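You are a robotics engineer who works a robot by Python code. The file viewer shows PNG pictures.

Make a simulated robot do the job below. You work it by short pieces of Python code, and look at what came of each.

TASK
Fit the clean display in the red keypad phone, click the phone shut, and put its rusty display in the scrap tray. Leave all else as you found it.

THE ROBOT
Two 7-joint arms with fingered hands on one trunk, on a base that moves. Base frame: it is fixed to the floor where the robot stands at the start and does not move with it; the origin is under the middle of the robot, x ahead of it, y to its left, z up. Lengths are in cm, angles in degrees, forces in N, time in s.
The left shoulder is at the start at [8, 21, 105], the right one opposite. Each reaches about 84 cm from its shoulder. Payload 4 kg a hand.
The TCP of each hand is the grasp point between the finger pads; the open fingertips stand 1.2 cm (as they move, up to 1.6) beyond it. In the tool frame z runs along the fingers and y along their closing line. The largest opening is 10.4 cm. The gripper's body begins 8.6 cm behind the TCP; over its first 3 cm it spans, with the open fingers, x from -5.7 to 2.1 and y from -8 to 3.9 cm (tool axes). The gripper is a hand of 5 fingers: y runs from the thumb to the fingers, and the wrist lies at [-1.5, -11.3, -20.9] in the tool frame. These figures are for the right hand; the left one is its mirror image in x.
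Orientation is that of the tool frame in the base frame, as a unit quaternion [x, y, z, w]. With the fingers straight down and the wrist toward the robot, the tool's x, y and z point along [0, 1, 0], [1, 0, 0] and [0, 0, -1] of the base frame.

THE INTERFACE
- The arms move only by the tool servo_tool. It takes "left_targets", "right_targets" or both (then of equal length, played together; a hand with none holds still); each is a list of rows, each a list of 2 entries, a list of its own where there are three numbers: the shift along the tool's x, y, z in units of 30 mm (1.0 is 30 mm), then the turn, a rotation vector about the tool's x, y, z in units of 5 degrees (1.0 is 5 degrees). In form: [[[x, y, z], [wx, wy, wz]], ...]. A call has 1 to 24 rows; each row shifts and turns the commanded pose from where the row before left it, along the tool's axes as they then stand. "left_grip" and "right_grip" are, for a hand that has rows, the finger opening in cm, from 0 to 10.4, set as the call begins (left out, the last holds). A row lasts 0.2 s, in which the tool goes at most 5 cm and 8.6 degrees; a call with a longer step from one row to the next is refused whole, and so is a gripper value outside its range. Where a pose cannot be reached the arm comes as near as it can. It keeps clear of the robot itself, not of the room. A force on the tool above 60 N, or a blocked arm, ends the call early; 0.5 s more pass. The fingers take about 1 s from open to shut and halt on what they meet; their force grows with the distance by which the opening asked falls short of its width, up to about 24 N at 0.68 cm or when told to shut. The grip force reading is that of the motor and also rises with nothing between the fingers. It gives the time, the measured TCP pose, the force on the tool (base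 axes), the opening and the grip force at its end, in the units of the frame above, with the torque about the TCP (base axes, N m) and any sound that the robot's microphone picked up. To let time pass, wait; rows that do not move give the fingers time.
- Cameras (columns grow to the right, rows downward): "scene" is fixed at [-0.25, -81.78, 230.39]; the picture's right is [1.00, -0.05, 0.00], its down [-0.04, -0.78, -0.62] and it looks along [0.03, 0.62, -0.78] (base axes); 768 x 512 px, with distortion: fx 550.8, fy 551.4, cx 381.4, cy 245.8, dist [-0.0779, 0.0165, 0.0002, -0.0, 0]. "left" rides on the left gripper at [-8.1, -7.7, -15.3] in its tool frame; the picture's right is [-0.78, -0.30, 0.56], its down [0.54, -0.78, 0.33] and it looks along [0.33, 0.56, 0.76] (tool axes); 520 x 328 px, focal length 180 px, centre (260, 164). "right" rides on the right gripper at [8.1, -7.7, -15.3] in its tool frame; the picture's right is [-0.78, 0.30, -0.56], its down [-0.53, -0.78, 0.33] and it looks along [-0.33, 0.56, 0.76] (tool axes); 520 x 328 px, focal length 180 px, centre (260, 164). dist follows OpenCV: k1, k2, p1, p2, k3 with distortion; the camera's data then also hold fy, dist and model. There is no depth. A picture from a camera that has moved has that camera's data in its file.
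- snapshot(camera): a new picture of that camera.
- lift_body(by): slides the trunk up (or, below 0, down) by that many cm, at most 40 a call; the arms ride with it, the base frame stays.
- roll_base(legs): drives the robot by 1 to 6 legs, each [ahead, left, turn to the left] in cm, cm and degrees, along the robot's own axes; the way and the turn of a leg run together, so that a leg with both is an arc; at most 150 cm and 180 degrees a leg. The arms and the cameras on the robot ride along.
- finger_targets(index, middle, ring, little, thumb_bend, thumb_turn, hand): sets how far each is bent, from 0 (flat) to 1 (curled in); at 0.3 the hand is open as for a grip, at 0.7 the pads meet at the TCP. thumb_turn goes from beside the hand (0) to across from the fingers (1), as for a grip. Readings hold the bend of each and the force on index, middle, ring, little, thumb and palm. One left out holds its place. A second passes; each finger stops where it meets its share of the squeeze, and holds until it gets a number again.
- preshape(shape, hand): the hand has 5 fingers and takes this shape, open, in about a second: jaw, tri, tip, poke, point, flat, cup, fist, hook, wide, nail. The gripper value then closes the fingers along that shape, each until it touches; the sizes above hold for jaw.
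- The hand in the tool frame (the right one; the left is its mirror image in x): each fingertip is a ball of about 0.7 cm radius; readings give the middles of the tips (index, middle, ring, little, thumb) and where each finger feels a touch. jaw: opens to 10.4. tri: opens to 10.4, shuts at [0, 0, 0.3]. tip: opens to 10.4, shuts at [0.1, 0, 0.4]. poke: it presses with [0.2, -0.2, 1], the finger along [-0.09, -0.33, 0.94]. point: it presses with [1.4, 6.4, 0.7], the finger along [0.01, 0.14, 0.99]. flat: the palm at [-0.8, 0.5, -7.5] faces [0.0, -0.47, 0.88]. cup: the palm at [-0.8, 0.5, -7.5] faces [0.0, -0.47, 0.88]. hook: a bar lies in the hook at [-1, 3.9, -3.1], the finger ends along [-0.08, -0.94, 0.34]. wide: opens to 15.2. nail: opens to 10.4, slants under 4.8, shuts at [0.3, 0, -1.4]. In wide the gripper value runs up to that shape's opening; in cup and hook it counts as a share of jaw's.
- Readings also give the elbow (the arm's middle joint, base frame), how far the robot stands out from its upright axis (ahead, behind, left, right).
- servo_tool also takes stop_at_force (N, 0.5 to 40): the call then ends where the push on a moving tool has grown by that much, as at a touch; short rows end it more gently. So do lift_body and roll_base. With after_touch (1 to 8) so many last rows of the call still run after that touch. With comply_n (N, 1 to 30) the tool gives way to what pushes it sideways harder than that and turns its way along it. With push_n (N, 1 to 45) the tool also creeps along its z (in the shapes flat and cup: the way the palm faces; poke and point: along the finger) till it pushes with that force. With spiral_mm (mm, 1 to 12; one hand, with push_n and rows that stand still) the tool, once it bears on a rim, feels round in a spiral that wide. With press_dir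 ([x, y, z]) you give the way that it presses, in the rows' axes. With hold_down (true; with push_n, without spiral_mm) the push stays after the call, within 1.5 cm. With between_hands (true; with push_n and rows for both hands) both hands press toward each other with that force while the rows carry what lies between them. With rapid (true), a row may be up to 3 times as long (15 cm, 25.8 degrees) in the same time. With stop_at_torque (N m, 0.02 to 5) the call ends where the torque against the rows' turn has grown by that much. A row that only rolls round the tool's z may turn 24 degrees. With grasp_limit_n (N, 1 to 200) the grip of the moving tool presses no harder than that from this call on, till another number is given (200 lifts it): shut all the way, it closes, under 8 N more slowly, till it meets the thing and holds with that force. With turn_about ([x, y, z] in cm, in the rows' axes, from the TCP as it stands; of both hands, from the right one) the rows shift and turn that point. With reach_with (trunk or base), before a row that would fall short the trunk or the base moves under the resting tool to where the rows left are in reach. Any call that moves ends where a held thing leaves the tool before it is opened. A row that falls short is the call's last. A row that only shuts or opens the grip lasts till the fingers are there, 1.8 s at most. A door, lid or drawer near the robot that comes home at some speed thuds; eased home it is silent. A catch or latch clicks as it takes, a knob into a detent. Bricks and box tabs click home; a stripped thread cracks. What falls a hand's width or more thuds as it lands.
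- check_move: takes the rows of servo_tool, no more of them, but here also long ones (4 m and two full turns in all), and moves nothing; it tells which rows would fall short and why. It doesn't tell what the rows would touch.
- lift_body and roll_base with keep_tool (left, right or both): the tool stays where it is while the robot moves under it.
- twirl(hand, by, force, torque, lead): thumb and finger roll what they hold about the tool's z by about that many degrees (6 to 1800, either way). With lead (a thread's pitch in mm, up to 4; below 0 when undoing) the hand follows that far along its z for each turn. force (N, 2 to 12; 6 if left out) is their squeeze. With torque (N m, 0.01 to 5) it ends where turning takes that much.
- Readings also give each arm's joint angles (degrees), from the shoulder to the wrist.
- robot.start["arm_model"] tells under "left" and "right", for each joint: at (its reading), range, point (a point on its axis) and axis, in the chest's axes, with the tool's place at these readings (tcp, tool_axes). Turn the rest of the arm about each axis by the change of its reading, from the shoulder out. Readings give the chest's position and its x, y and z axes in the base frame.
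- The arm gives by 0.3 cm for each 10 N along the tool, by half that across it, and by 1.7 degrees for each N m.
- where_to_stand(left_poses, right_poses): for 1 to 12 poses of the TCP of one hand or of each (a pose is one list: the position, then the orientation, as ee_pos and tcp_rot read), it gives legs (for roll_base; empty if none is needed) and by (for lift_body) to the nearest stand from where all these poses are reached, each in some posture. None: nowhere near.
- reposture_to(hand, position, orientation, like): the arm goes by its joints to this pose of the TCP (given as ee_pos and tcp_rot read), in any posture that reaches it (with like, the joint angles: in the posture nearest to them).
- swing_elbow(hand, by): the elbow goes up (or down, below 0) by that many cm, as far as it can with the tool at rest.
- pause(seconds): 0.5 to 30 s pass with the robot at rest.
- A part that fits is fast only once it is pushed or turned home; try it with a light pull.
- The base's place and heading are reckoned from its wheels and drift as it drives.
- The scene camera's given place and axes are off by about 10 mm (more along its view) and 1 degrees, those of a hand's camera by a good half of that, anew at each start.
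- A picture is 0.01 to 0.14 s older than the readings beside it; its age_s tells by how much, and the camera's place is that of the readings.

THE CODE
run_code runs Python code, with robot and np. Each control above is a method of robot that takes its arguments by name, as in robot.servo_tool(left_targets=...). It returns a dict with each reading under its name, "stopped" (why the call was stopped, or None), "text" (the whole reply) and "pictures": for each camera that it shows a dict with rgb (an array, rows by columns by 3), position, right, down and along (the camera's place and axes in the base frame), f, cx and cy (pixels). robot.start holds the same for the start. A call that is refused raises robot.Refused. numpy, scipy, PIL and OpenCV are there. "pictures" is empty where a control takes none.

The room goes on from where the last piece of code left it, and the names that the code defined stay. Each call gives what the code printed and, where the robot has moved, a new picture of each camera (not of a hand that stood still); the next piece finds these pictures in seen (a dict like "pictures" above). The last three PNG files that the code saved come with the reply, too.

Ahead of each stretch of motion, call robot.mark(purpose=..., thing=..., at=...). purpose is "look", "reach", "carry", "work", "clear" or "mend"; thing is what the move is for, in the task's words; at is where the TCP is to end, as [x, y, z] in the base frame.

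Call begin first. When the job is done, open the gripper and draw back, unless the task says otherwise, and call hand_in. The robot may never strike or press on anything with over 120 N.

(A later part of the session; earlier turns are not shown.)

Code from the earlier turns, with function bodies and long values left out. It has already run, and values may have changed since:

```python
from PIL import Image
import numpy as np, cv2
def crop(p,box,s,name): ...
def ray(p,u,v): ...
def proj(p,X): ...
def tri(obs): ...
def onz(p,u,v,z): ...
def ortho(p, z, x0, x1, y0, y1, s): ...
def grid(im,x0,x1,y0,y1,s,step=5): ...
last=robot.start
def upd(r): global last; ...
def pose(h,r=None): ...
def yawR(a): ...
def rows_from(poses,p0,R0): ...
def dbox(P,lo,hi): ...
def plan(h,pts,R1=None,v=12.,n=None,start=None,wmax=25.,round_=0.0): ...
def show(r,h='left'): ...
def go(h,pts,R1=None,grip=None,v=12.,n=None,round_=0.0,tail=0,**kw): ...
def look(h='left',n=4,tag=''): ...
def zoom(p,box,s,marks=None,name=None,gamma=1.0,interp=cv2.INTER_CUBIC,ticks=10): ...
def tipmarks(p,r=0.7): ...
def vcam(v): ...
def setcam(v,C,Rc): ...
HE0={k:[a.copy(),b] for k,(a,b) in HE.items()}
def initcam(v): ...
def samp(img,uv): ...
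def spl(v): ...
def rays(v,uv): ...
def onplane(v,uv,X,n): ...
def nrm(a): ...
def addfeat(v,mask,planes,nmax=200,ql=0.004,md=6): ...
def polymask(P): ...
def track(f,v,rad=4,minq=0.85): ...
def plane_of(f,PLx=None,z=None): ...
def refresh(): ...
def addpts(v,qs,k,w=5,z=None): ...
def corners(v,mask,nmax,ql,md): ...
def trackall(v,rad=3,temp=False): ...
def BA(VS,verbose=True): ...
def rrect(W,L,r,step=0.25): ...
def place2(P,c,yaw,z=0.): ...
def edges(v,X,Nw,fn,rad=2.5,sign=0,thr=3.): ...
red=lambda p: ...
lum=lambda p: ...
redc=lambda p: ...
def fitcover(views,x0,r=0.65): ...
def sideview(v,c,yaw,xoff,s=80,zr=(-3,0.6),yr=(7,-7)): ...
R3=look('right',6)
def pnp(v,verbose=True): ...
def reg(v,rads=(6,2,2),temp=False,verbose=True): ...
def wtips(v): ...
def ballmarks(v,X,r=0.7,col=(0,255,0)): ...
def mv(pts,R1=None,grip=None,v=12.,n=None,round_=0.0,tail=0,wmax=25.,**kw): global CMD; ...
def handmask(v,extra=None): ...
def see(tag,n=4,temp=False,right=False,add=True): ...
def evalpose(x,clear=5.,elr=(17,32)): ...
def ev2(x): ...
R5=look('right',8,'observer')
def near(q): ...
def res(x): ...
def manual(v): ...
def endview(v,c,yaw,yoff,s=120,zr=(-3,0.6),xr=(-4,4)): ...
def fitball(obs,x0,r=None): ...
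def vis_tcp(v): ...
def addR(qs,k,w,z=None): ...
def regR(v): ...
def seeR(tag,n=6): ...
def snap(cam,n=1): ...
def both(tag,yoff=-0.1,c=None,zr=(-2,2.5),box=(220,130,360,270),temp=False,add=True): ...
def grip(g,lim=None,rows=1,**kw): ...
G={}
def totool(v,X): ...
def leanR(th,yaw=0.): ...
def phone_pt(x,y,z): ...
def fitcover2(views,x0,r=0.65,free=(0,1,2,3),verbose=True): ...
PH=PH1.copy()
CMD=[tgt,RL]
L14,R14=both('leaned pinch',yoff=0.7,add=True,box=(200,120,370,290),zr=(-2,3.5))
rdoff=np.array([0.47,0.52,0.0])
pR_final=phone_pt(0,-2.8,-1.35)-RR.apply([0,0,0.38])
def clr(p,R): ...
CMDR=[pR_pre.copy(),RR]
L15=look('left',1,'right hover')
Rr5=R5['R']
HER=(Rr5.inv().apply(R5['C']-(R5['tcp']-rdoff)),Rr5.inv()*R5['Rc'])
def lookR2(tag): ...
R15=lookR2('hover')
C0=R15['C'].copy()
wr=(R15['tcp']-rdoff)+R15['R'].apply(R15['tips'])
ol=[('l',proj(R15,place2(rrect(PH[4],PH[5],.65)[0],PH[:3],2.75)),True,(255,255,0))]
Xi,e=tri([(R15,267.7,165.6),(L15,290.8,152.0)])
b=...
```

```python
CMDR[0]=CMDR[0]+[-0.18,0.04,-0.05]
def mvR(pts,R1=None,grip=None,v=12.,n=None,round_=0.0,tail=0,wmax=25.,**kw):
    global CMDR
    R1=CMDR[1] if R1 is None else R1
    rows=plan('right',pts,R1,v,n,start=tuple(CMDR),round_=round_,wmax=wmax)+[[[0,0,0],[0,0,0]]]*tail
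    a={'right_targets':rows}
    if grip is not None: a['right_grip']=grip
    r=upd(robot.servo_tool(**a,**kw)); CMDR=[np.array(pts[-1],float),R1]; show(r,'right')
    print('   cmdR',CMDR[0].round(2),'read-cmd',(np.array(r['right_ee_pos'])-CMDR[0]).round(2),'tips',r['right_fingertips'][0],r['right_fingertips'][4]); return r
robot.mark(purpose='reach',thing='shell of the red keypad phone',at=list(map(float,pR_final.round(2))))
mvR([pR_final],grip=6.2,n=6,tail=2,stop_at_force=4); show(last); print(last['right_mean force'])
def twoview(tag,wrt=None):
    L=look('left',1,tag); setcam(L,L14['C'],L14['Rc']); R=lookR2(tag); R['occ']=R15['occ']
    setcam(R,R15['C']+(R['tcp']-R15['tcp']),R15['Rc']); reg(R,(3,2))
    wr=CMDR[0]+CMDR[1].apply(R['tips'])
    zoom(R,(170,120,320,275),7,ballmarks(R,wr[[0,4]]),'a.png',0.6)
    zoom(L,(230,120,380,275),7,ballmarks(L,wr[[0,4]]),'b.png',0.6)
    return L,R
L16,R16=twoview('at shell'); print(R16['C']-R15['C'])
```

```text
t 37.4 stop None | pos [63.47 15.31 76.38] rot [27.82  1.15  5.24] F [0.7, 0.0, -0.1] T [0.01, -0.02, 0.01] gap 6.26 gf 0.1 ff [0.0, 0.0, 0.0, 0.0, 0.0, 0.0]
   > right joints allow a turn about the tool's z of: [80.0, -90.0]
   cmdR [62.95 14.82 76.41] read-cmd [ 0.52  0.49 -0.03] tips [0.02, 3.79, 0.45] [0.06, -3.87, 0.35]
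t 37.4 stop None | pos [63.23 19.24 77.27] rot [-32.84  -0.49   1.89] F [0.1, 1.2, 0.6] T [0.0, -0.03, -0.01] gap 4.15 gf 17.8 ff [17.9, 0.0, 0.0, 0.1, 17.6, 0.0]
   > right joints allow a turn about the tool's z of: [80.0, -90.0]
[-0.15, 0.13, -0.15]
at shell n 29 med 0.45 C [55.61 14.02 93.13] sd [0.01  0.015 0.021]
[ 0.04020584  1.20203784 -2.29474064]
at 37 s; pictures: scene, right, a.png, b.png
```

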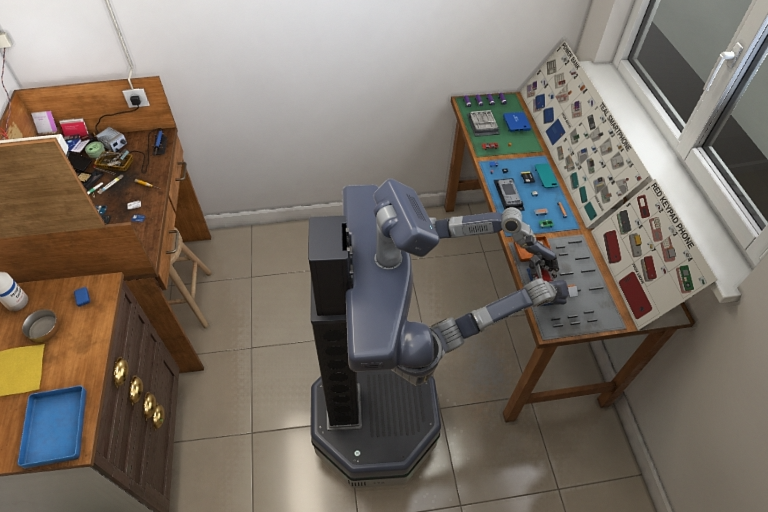

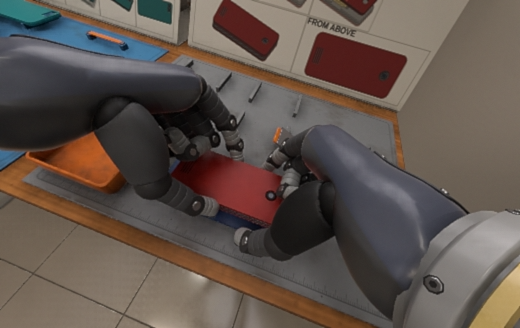

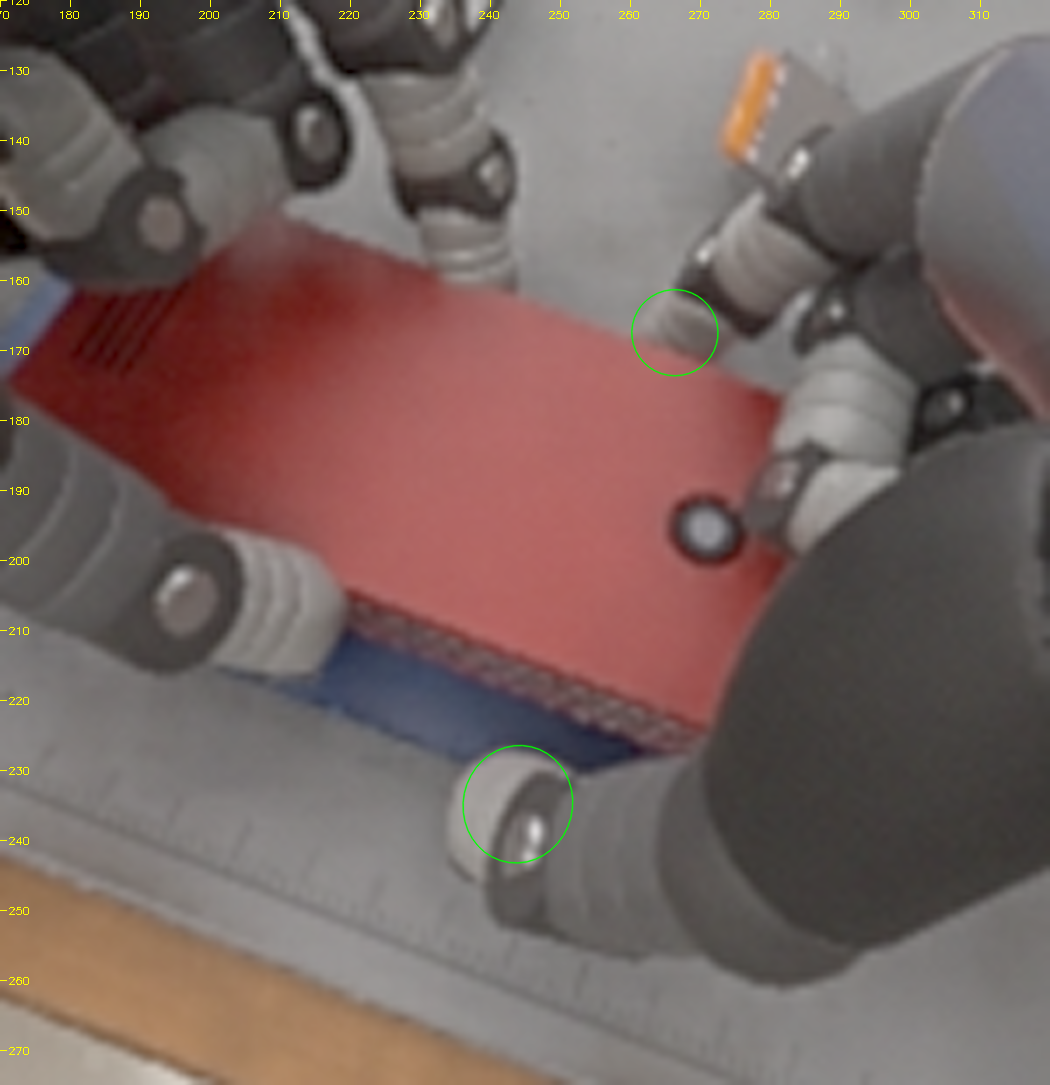

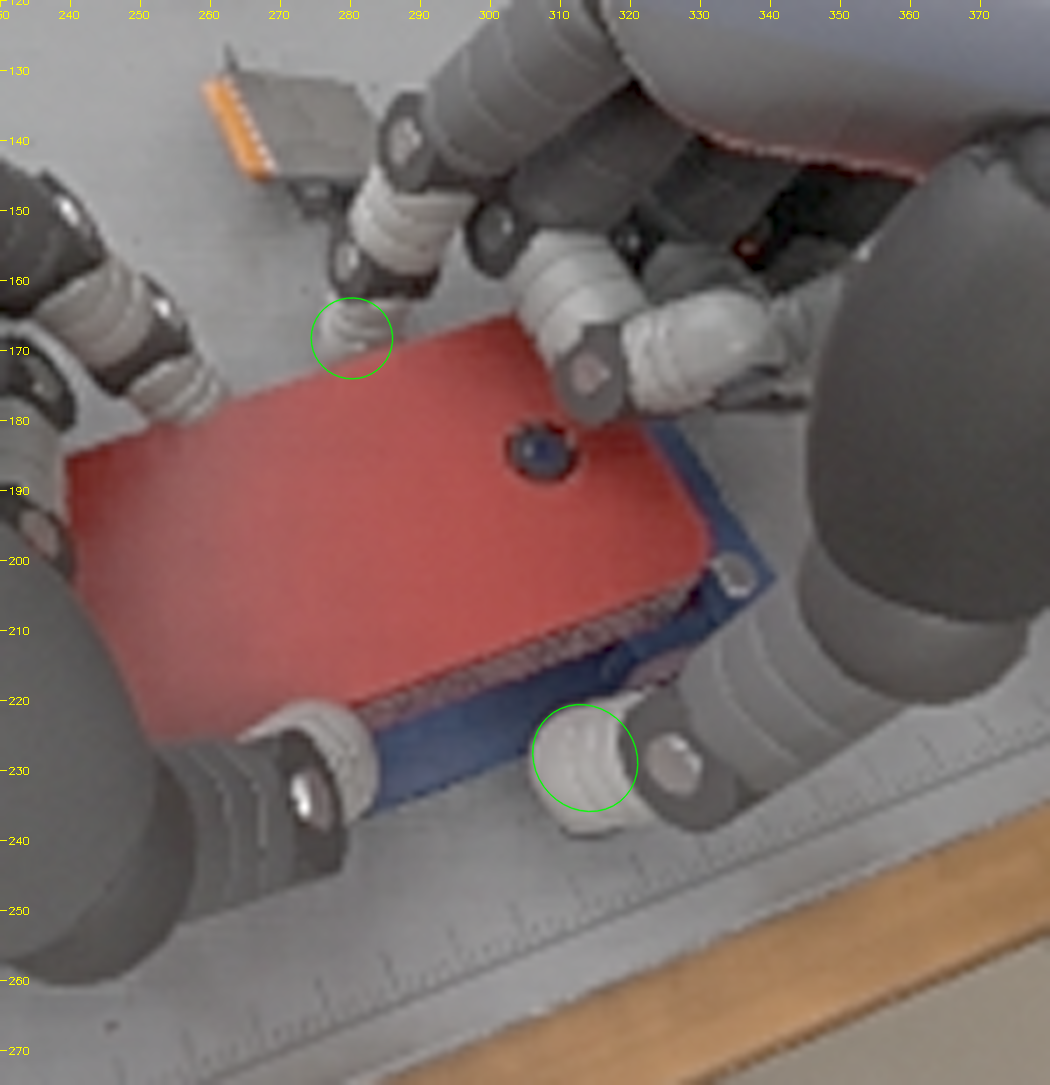

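```python
robot.mark(purpose='work',thing='shell of the red keypad phone, held down',at=list(map(float,(CMDR[0]+[0,0,-0.3]).round(2))))
mvR([CMDR[0]+[0,0,-0.1]],n=1,grip=0,grasp_limit_n=16,tail=4); show(last); print(last['right_mean force'],last['left_mean force'],last['right_touch'])
mvR([CMDR[0]+[0,0,-0.25]],n=2,tail=3); show(last); print(last['right_mean force'],last['left_mean force'],last['right_touch'])
L17,R17=twoview('shell held'); print(R17['C']-R16['C'])
```

```text
t 38.9 stop None | pos [63.66 15.35 76.26] rot [28.01  1.15  5.24] F [0.3, 0.2, 0.8] T [-0.02, -0.02, -0.02] gap 4.47 gf 15.3 ff [14.7, 0.0, 0.0, 0.1, 14.2, 0.1]
   > right joints allow a turn about the tool's z of: [80.0, -90.0]
   cmdR [62.95 14.82 76.31] read-cmd [ 0.71  0.53 -0.05] tips [0.05, 2.9, 0.39] [-0.02, -2.95, 0.31]
t 38.9 stop None | pos [63.24 19.23 77.27] rot [-32.84  -0.49   1.89] F [0.1, 0.1, 0.9] T [0.03, 0.0, 0.0] gap 4.13 gf 17.7 ff [17.2, 0.0, 0.0, 0.1, 17.0, 0.0]
   > right joints allow a turn about the tool's z of: [80.0, -90.0]
[0.68, 0.25, 0.09] [-0.18, 0.01, 0.76] [[-0.01, 2.41, 0.3], None, None, None, [0.01, -2.46, 0.26]]
t 40.0 stop None | pos [63.51 15.33 75.96] rot [27.68  1.15  5.16] F [2.9, 0.4, 0.0] T [-0.1, -0.01, 0.02] gap 4.24 gf 15.9 ff [14.8, 4.6, 0.0, 0.1, 13.5, 0.0]
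   > right joints allow a turn about the tool's z of: [80.0, -90.0]
   cmdR [62.95 14.82 76.06] read-cmd [ 0.56  0.51 -0.1 ] tips [0.05, 2.9, 0.39] [-0.02, -2.89, 0.34]
t 40.0 stop None | pos [63.24 19.22 77.26] rot [-32.84  -0.49   1.89] F [-0.2, 0.1, -0.1] T [0.01, 0.0, 0.02] gap 4.13 gf 18.7 ff [16.9, 0.0, 0.1, 0.1, 17.2, 0.1]
   > right joints allow a turn about the tool's z of: [80.0, -90.0]
[2.51, 0.57, 0.68] [-0.23, 0.04, 0.49] [[0.16, 2.69, 0.12], [-1.4, 2.29, -2.35], None, None, [0.12, -2.41, 0.13]]
shell held n 30 med 0.34 C [55.66 13.99 92.72] sd [0.008 0.013 0.018]
[ 0.04984958 -0.03055094 -0.41603104]
at 40 s; pictures: scene, right, a.png, b.png
```

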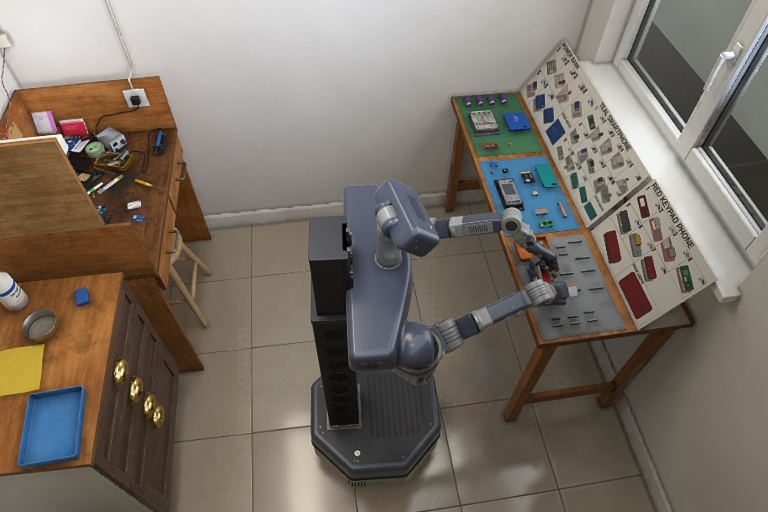

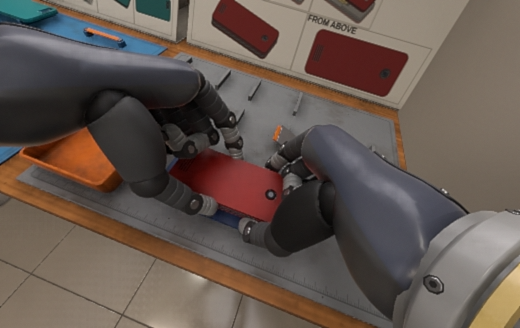

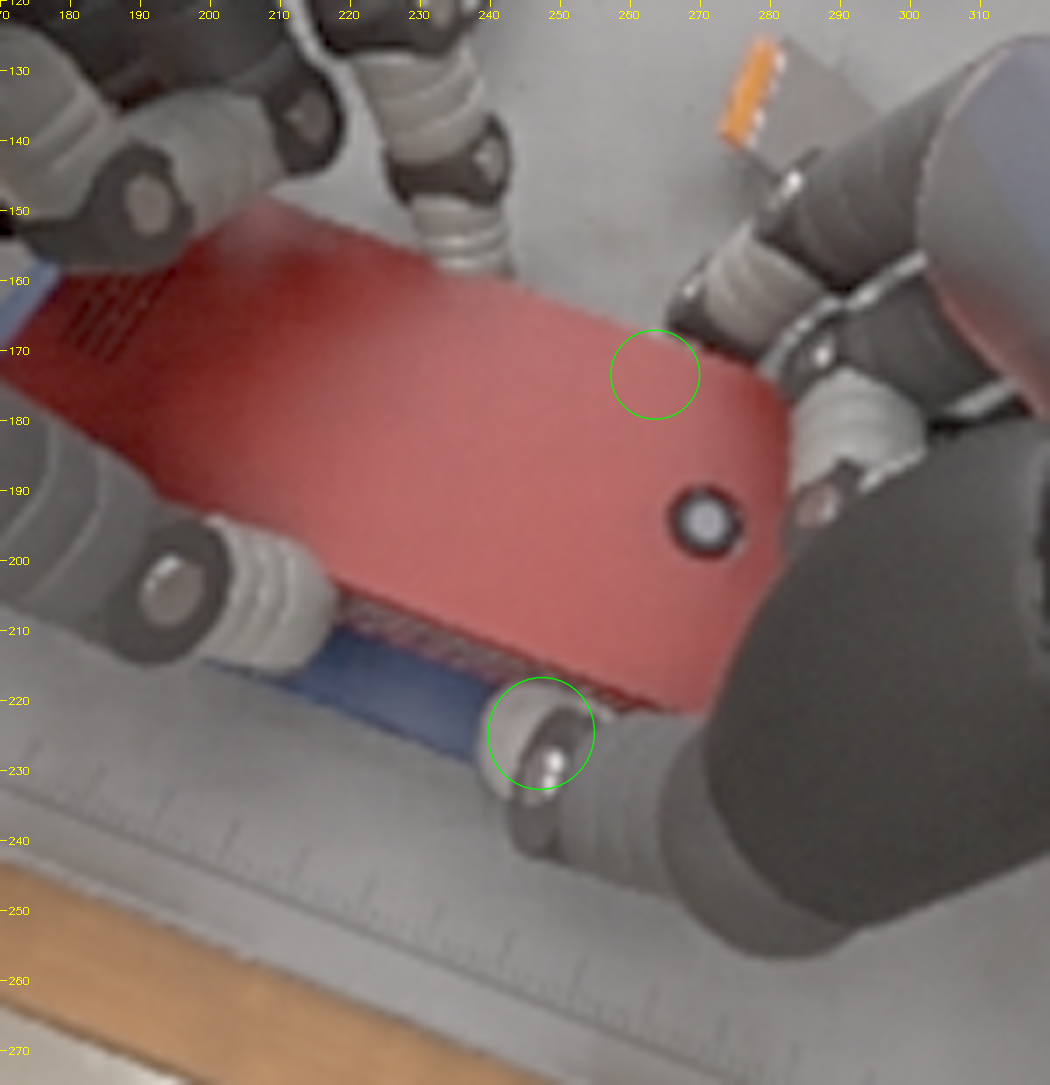

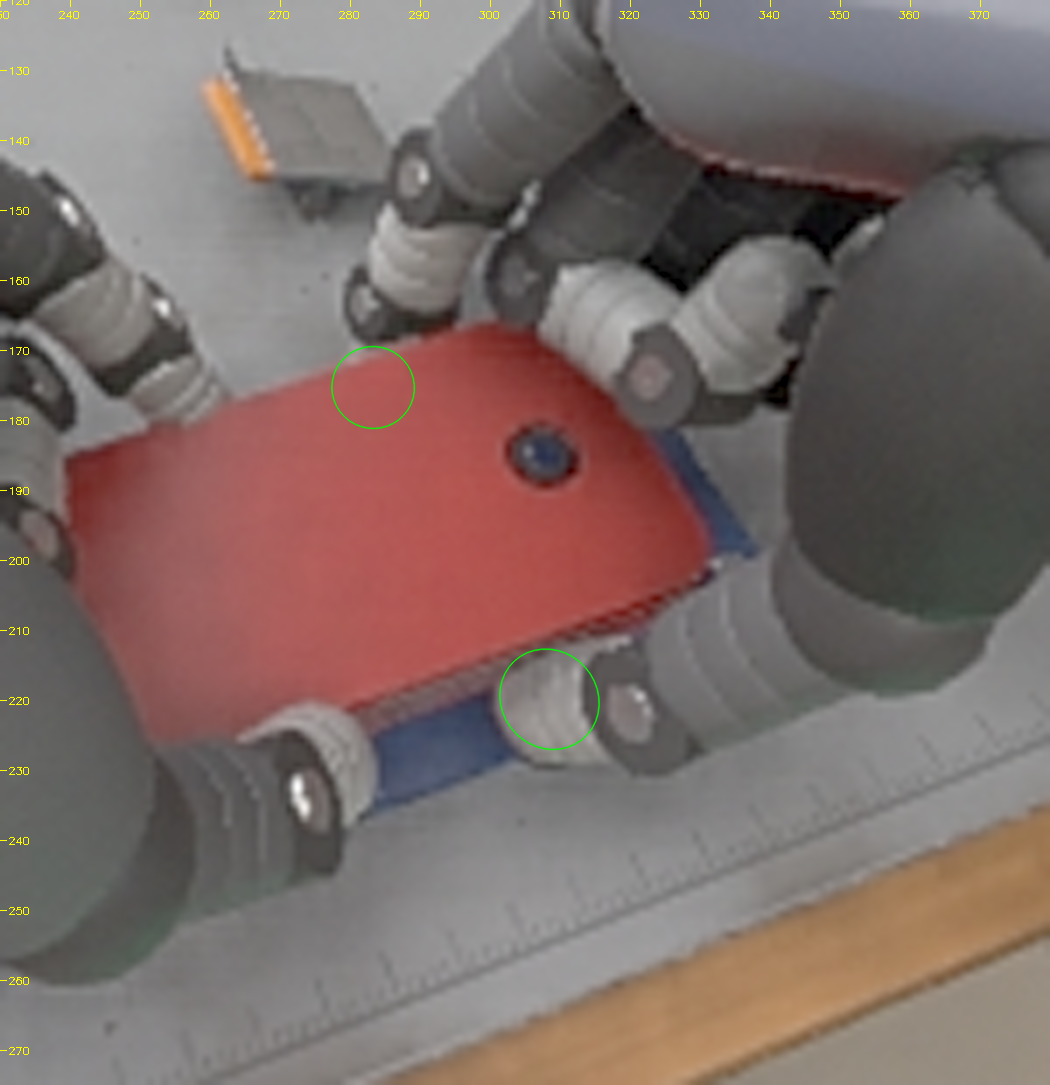

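```python
robot.mark(purpose='mend',thing='shell of the red keypad phone, held down',at=list(map(float,(CMDR[0]+[-0.06,0,0.42]).round(2))))
mvR([CMDR[0]+[0,0,0.02]],n=1,grip=5.6)
mvR([CMDR[0]+[-0.06,-0.05,0.40]],n=2); print(last.get('right_touch'))
mvR([CMDR[0]],n=1,grip=0,grasp_limit_n=200,tail=3); show(last); print(last['right_mean force'],last['left_mean force'],last['right_touch'])
L18,R18=twoview('shell held 2'); print(R18['C']-R16['C'])
```

```text
t 41.5 stop None | pos [63.44 15.21 76.11] rot [27.74  1.23  5.24] F [-0.2, 0.4, 0.6] T [-0.03, 0.0, -0.01] gap 5.63 gf 0.1 ff [0.1, 0.2, 0.1, 0.0, 0.0, 0.0]
   > right joints allow a turn about the tool's z of: [80.0, -90.0]
   cmdR [62.95 14.82 76.08] read-cmd [0.49 0.39 0.03] tips [-0.04, 3.48, 0.37] [-0.06, -3.6, 0.27]
t 42.3 stop None | pos [63.39 15.22 76.5 ] rot [27.84  1.31  5.32] F [0.9, 0.6, 0.2] T [-0.01, 0.0, 0.03] gap 5.63 gf 0.1 ff [0.0, 0.0, 0.1, 0.0, 0.0, 0.0]
   > right joints allow a turn about the tool's z of: [80.0, -100.0]
   cmdR [62.89 14.77 76.48] read-cmd [0.5  0.45 0.02] tips [-0.04, 3.48, 0.37] [-0.06, -3.6, 0.27]
None
t 44.2 stop None | pos [63.41 15.2  76.45] rot [27.74  1.23  5.24] F [1.1, -0.8, 0.1] T [-0.01, -0.01, -0.01] gap 4.14 gf 24.0 ff [22.8, 0.0, 0.1, 0.0, 22.0, 0.1]
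   > right joints allow a turn about the tool's z of: [80.0, -100.0]
   cmdR [62.89 14.77 76.48] read-cmd [ 0.52  0.43 -0.03] tips [0.0, 3.01, 0.39] [-0.11, -2.78, 0.31]
t 44.2 stop None | pos [63.24 19.24 77.27] rot [-32.84  -0.49   1.89] F [-0.3, 0.7, 0.2] T [0.02, -0.01, 0.04] gap 4.12 gf 17.8 ff [16.9, 0.0, 0.0, 0.0, 16.5, 0.0]
   > right joints allow a turn about the tool's z of: [80.0, -100.0]
[0.69, -0.02, 0.04] [0.23, 0.01, 0.57] [[0.0, 2.6, 0.41], None, None, None, [-0.11, -2.44, 0.32]]
shell held 2 n 30 med 0.36 C [55.63 13.92 93.17] sd [0.01  0.014 0.021]
[ 0.01799796 -0.09910675  0.03693998]
at 44 s; pictures: scene, right, a.png, b.png
```

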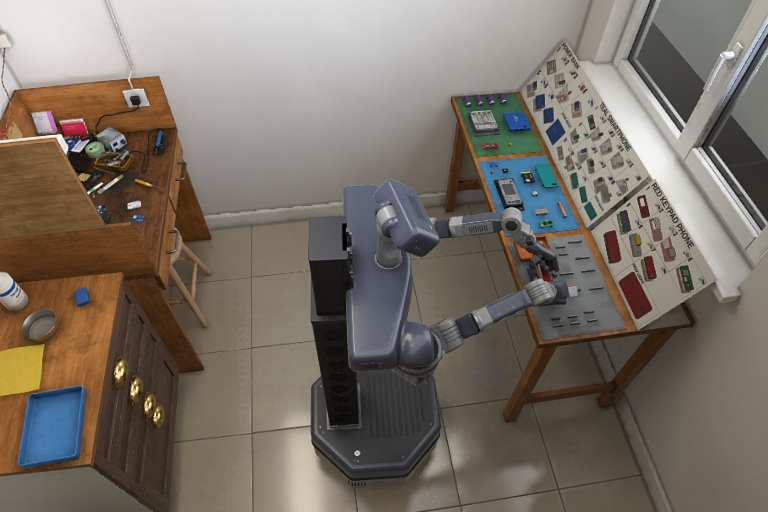

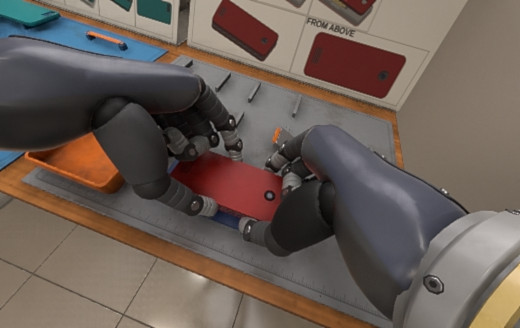

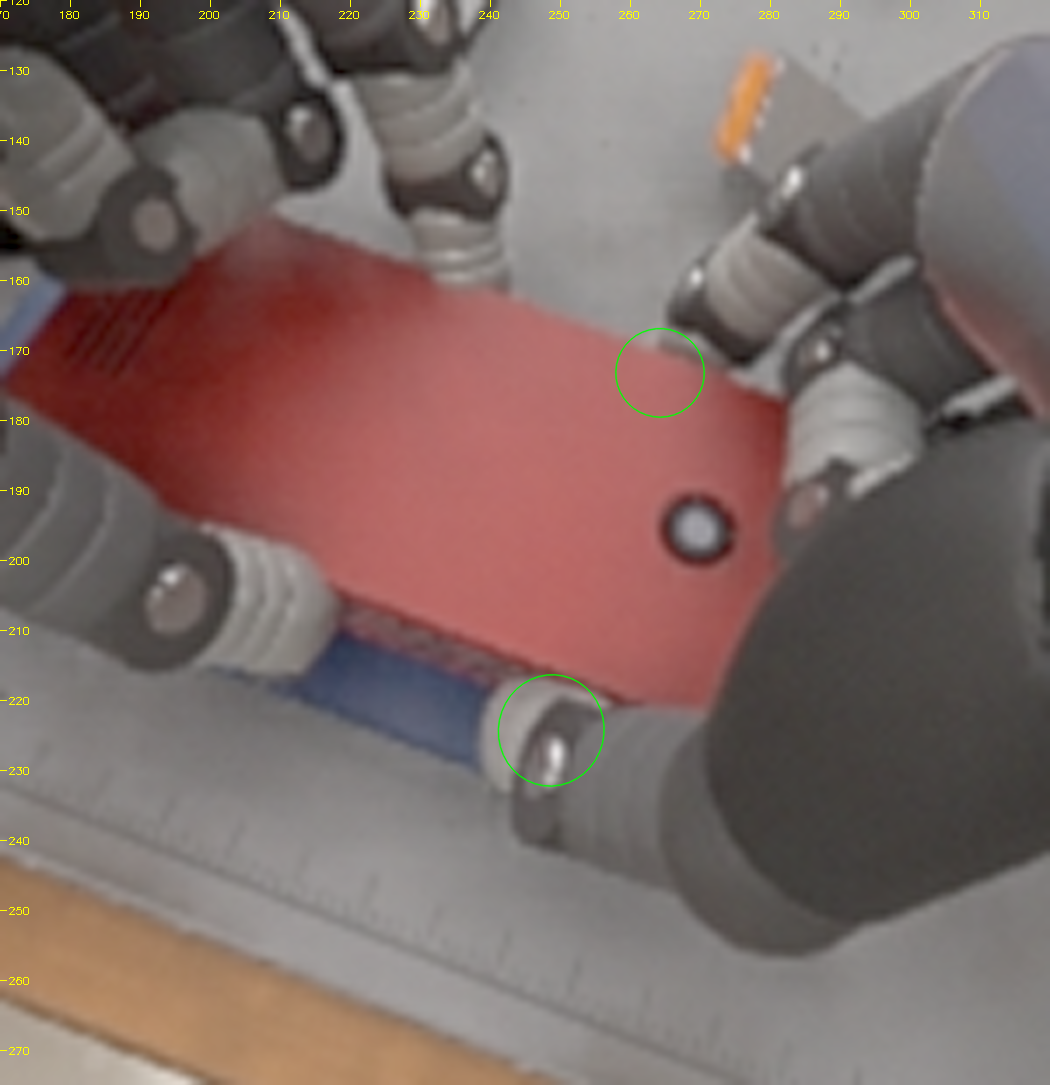

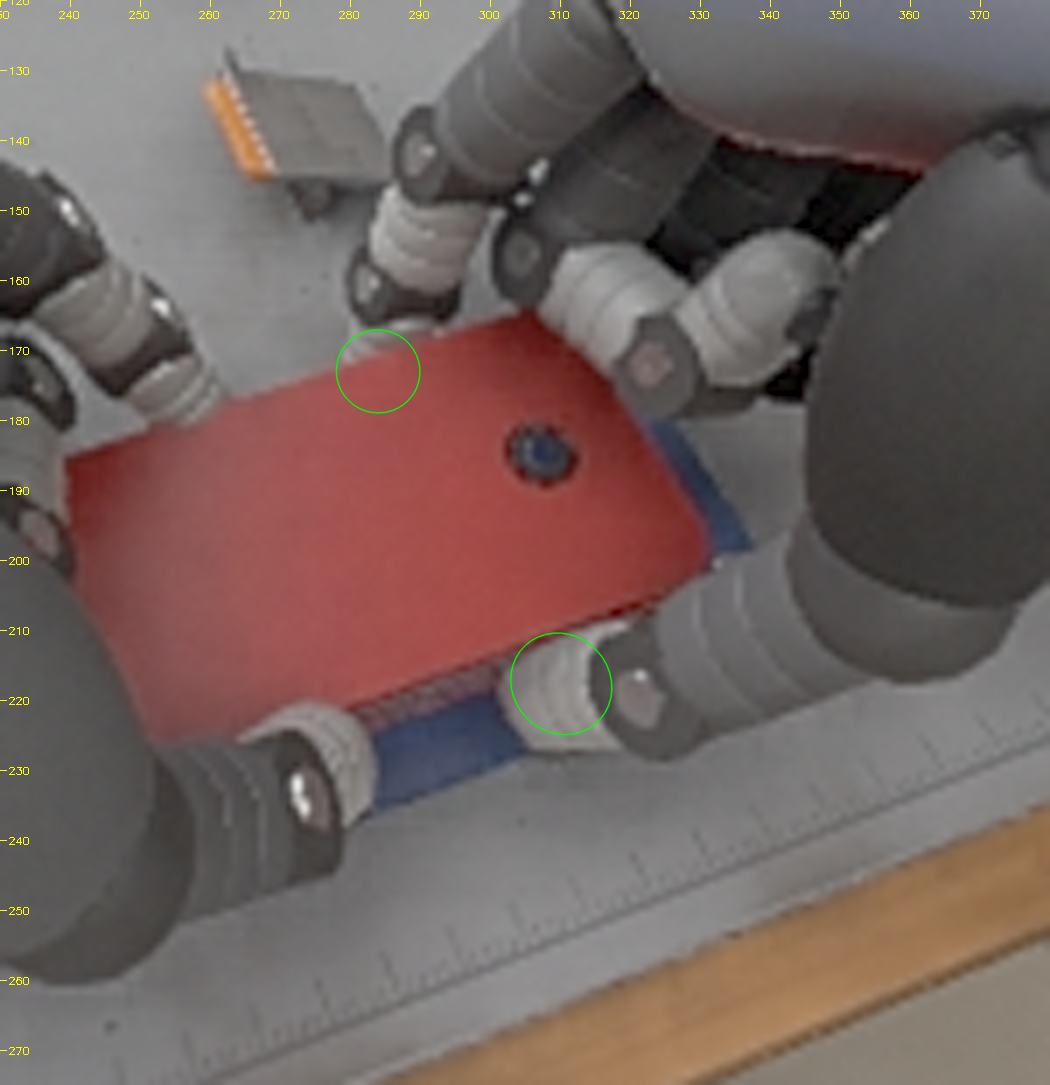

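```python
G['unit']=dict(cmd=list(CMD),view=L14)
robot.mark(purpose='work',thing='back cover of the red keypad phone',at=list(map(float,(CMD[0]+[0,0,0.4]).round(2))))
r=mv([CMD[0]+[0,0,0.4]],n=3,tail=2); show(r,'right'); print(r['left_mean force'],r['right_mean force'],r['left_touch'],r['right_touch'])
def twoview(tag):
    L=look('left',1,tag); setcam(L,L14['C']+CMD[0]-G['unit']['cmd'][0],L14['Rc']); R=lookR2(tag); R['occ']=R15['occ']
    setcam(R,R15['C']+(R['tcp']-R15['tcp']),R15['Rc']); reg(R,(3,2))
    zoom(R,(160,130,310,250),8,None,'a.png',0.6)
    zoom(L,(225,140,360,255),8,None,'b.png',0.6)
    return L,R
L19,R19=twoview('pull 1'); print(R19['C']-R18['C'])
```

```text
t 45.4 stop None | pos [63.23 19.21 77.55] rot [-32.84  -0.33   1.89] F [0.2, -0.6, -2.1] T [0.03, 0.01, 0.07] gap 4.12 gf 17.8 ff [16.7, 0.0, 0.0, 0.0, 16.3, 0.0]
   > left joints allow a turn about the tool's z of: [110.0, -140.0]
   cmd [62.77 18.65 77.62] read-cmd [ 0.46  0.56 -0.07] tips [-0.04, 2.88, 0.42] [-0.1, -2.92, 0.29]
t 45.4 stop None | pos [63.41 15.21 76.53] rot [27.84  1.15  5.32] F [0.6, 0.3, 1.9] T [0.0, -0.02, 0.0] gap 4.14 gf 24.2 ff [22.6, 0.0, 0.0, 0.0, 22.2, 0.0]
   > left joints allow a turn about the tool's z of: [110.0, -140.0]
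[0.15, -0.09, -1.24] [0.06, -0.25, 0.74] [[-0.01, 2.64, 0.36], None, None, None, [-0.04, -2.37, 0.33]] [[0.01, 2.59, 0.4], None, None, None, [-0.05, -2.36, 0.33]]
pull 1 n 30 med 0.39 C [55.62 13.91 93.25] sd [0.014 0.017 0.032]
[-0.008644   -0.00901099  0.08070176]
at 45 s; pictures: scene, a.png, b.png
```

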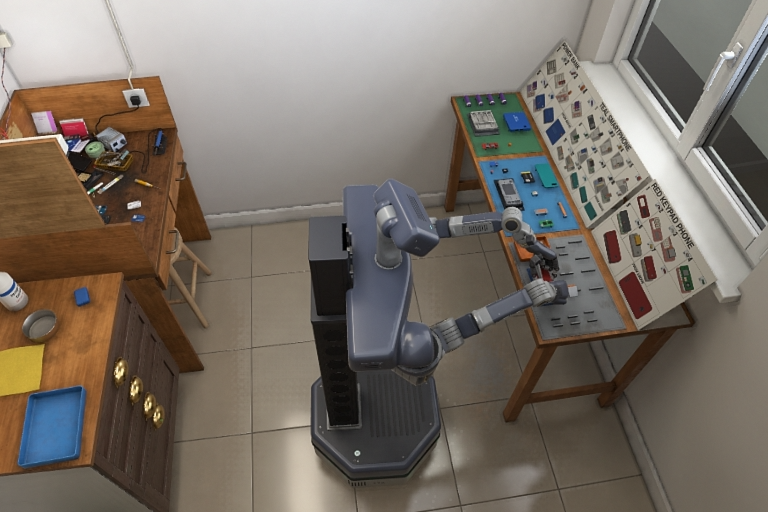

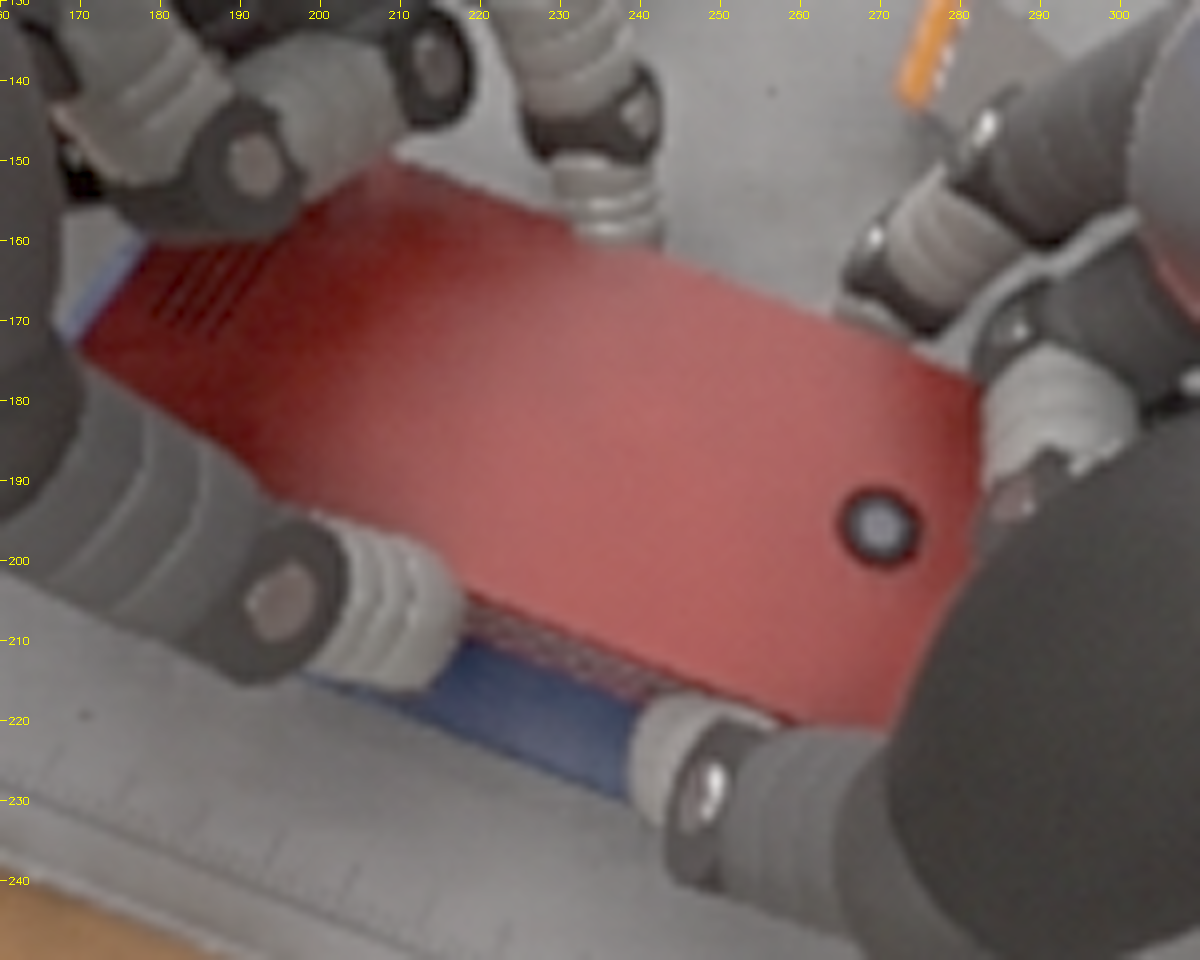

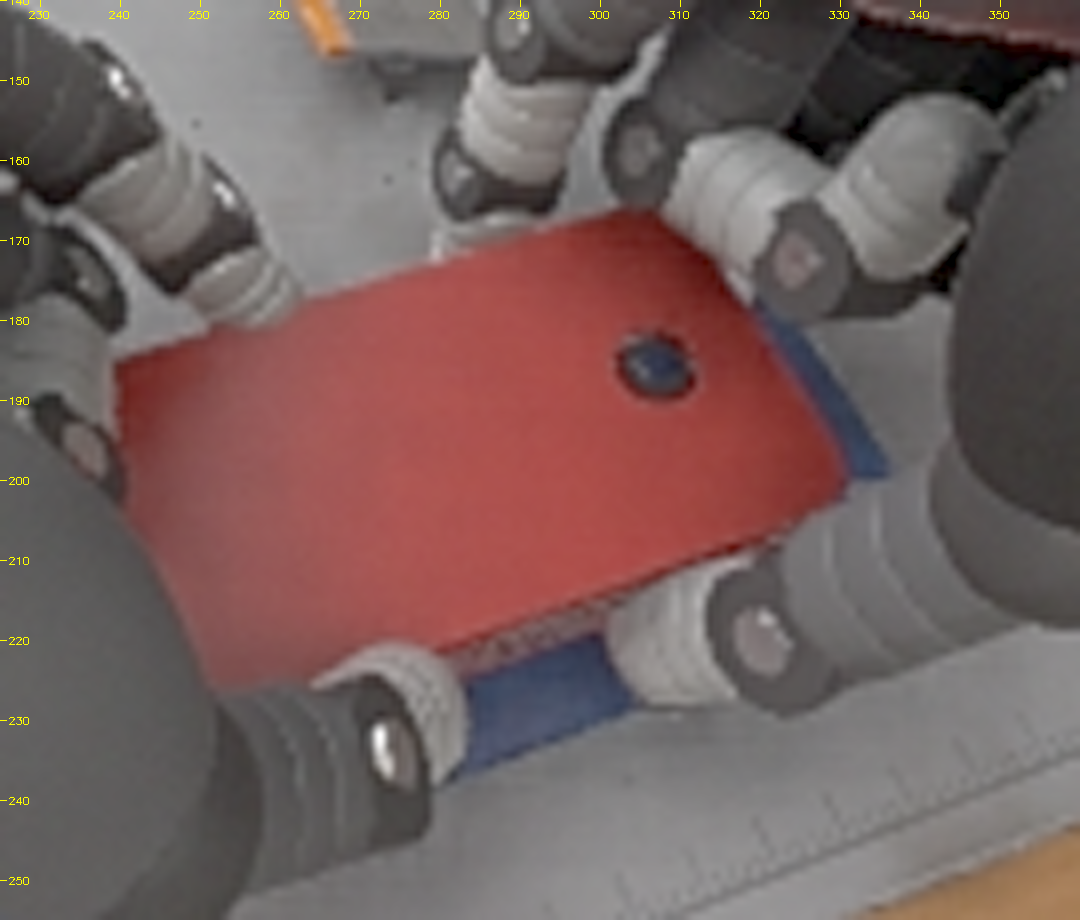

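```python
def mv2(dl,dr,n=3,tail=2,**kw):
    global CMD,CMDR
    z=[[[0,0,0],[0,0,0]]]*tail
    rl=plan('left',[CMD[0]+dl],CMD[1],n=n,start=tuple(CMD))+z; rr=plan('right',[CMDR[0]+dr],CMDR[1],n=n,start=tuple(CMDR))+z
    r=upd(robot.servo_tool(left_targets=rl,right_targets=rr,**kw)); CMD[0]=CMD[0]+dl; CMDR[0]=CMDR[0]+dr
    show(r);show(r,'right'); print('   cmd z',CMD[0][2].round(2),CMDR[0][2].round(2),r.get('left_mean force'),r.get('right_mean force'),r.get('left_touch'),r.get('right_touch')); return r
robot.mark(purpose='work',thing='back cover of the red keypad phone',at=list(map(float,(CMD[0]+[0,0,0.3]).round(2))))
r=mv2(np.array([0,0,0.3]),np.array([0,0,-0.2]))
L20,R20=twoview('pull 2'); print(R20['C']-R18['C'])
```

```text
t 46.5 stop None | pos [63.23 19.18 77.95] rot [-32.77  -0.57   1.89] F [1.3, -1.2, -2.8] T [-0.05, -0.06, 0.06] gap 4.12 gf 17.3 ff [16.9, 0.1, 0.0, 0.1, 15.9, 0.0]
   > left joints allow a turn about the tool's z of: [110.0, -140.0]
   > right joints allow a turn about the tool's z of: [80.0, -90.0]
t 46.5 stop None | pos [63.42 15.22 76.55] rot [28.01  0.98  5.24] F [-0.8, -0.6, 4.1] T [0.03, -0.01, 0.04] gap 4.14 gf 24.7 ff [22.2, 0.1, 0.0, 0.1, 23.0, 0.0]
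   > left joints allow a turn about the tool's z of: [110.0, -140.0]
   > right joints allow a turn about the tool's z of: [80.0, -90.0]
   cmd z 77.92 76.28 [1.44, -0.23, -3.06] [-0.93, -0.19, 4.53] [[-0.01, 2.56, 0.4], None, None, None, [-0.02, -2.36, 0.33]] [[0.0, 2.63, 0.32], None, None, None, [0.08, -2.42, 0.37]]
pull 2 n 29 med 0.26 C [55.6  13.88 93.25] sd [0.009 0.014 0.02 ]
[-0.03281401 -0.03560722  0.07691542]
at 47 s; pictures: scene, left, a.png, b.png
```

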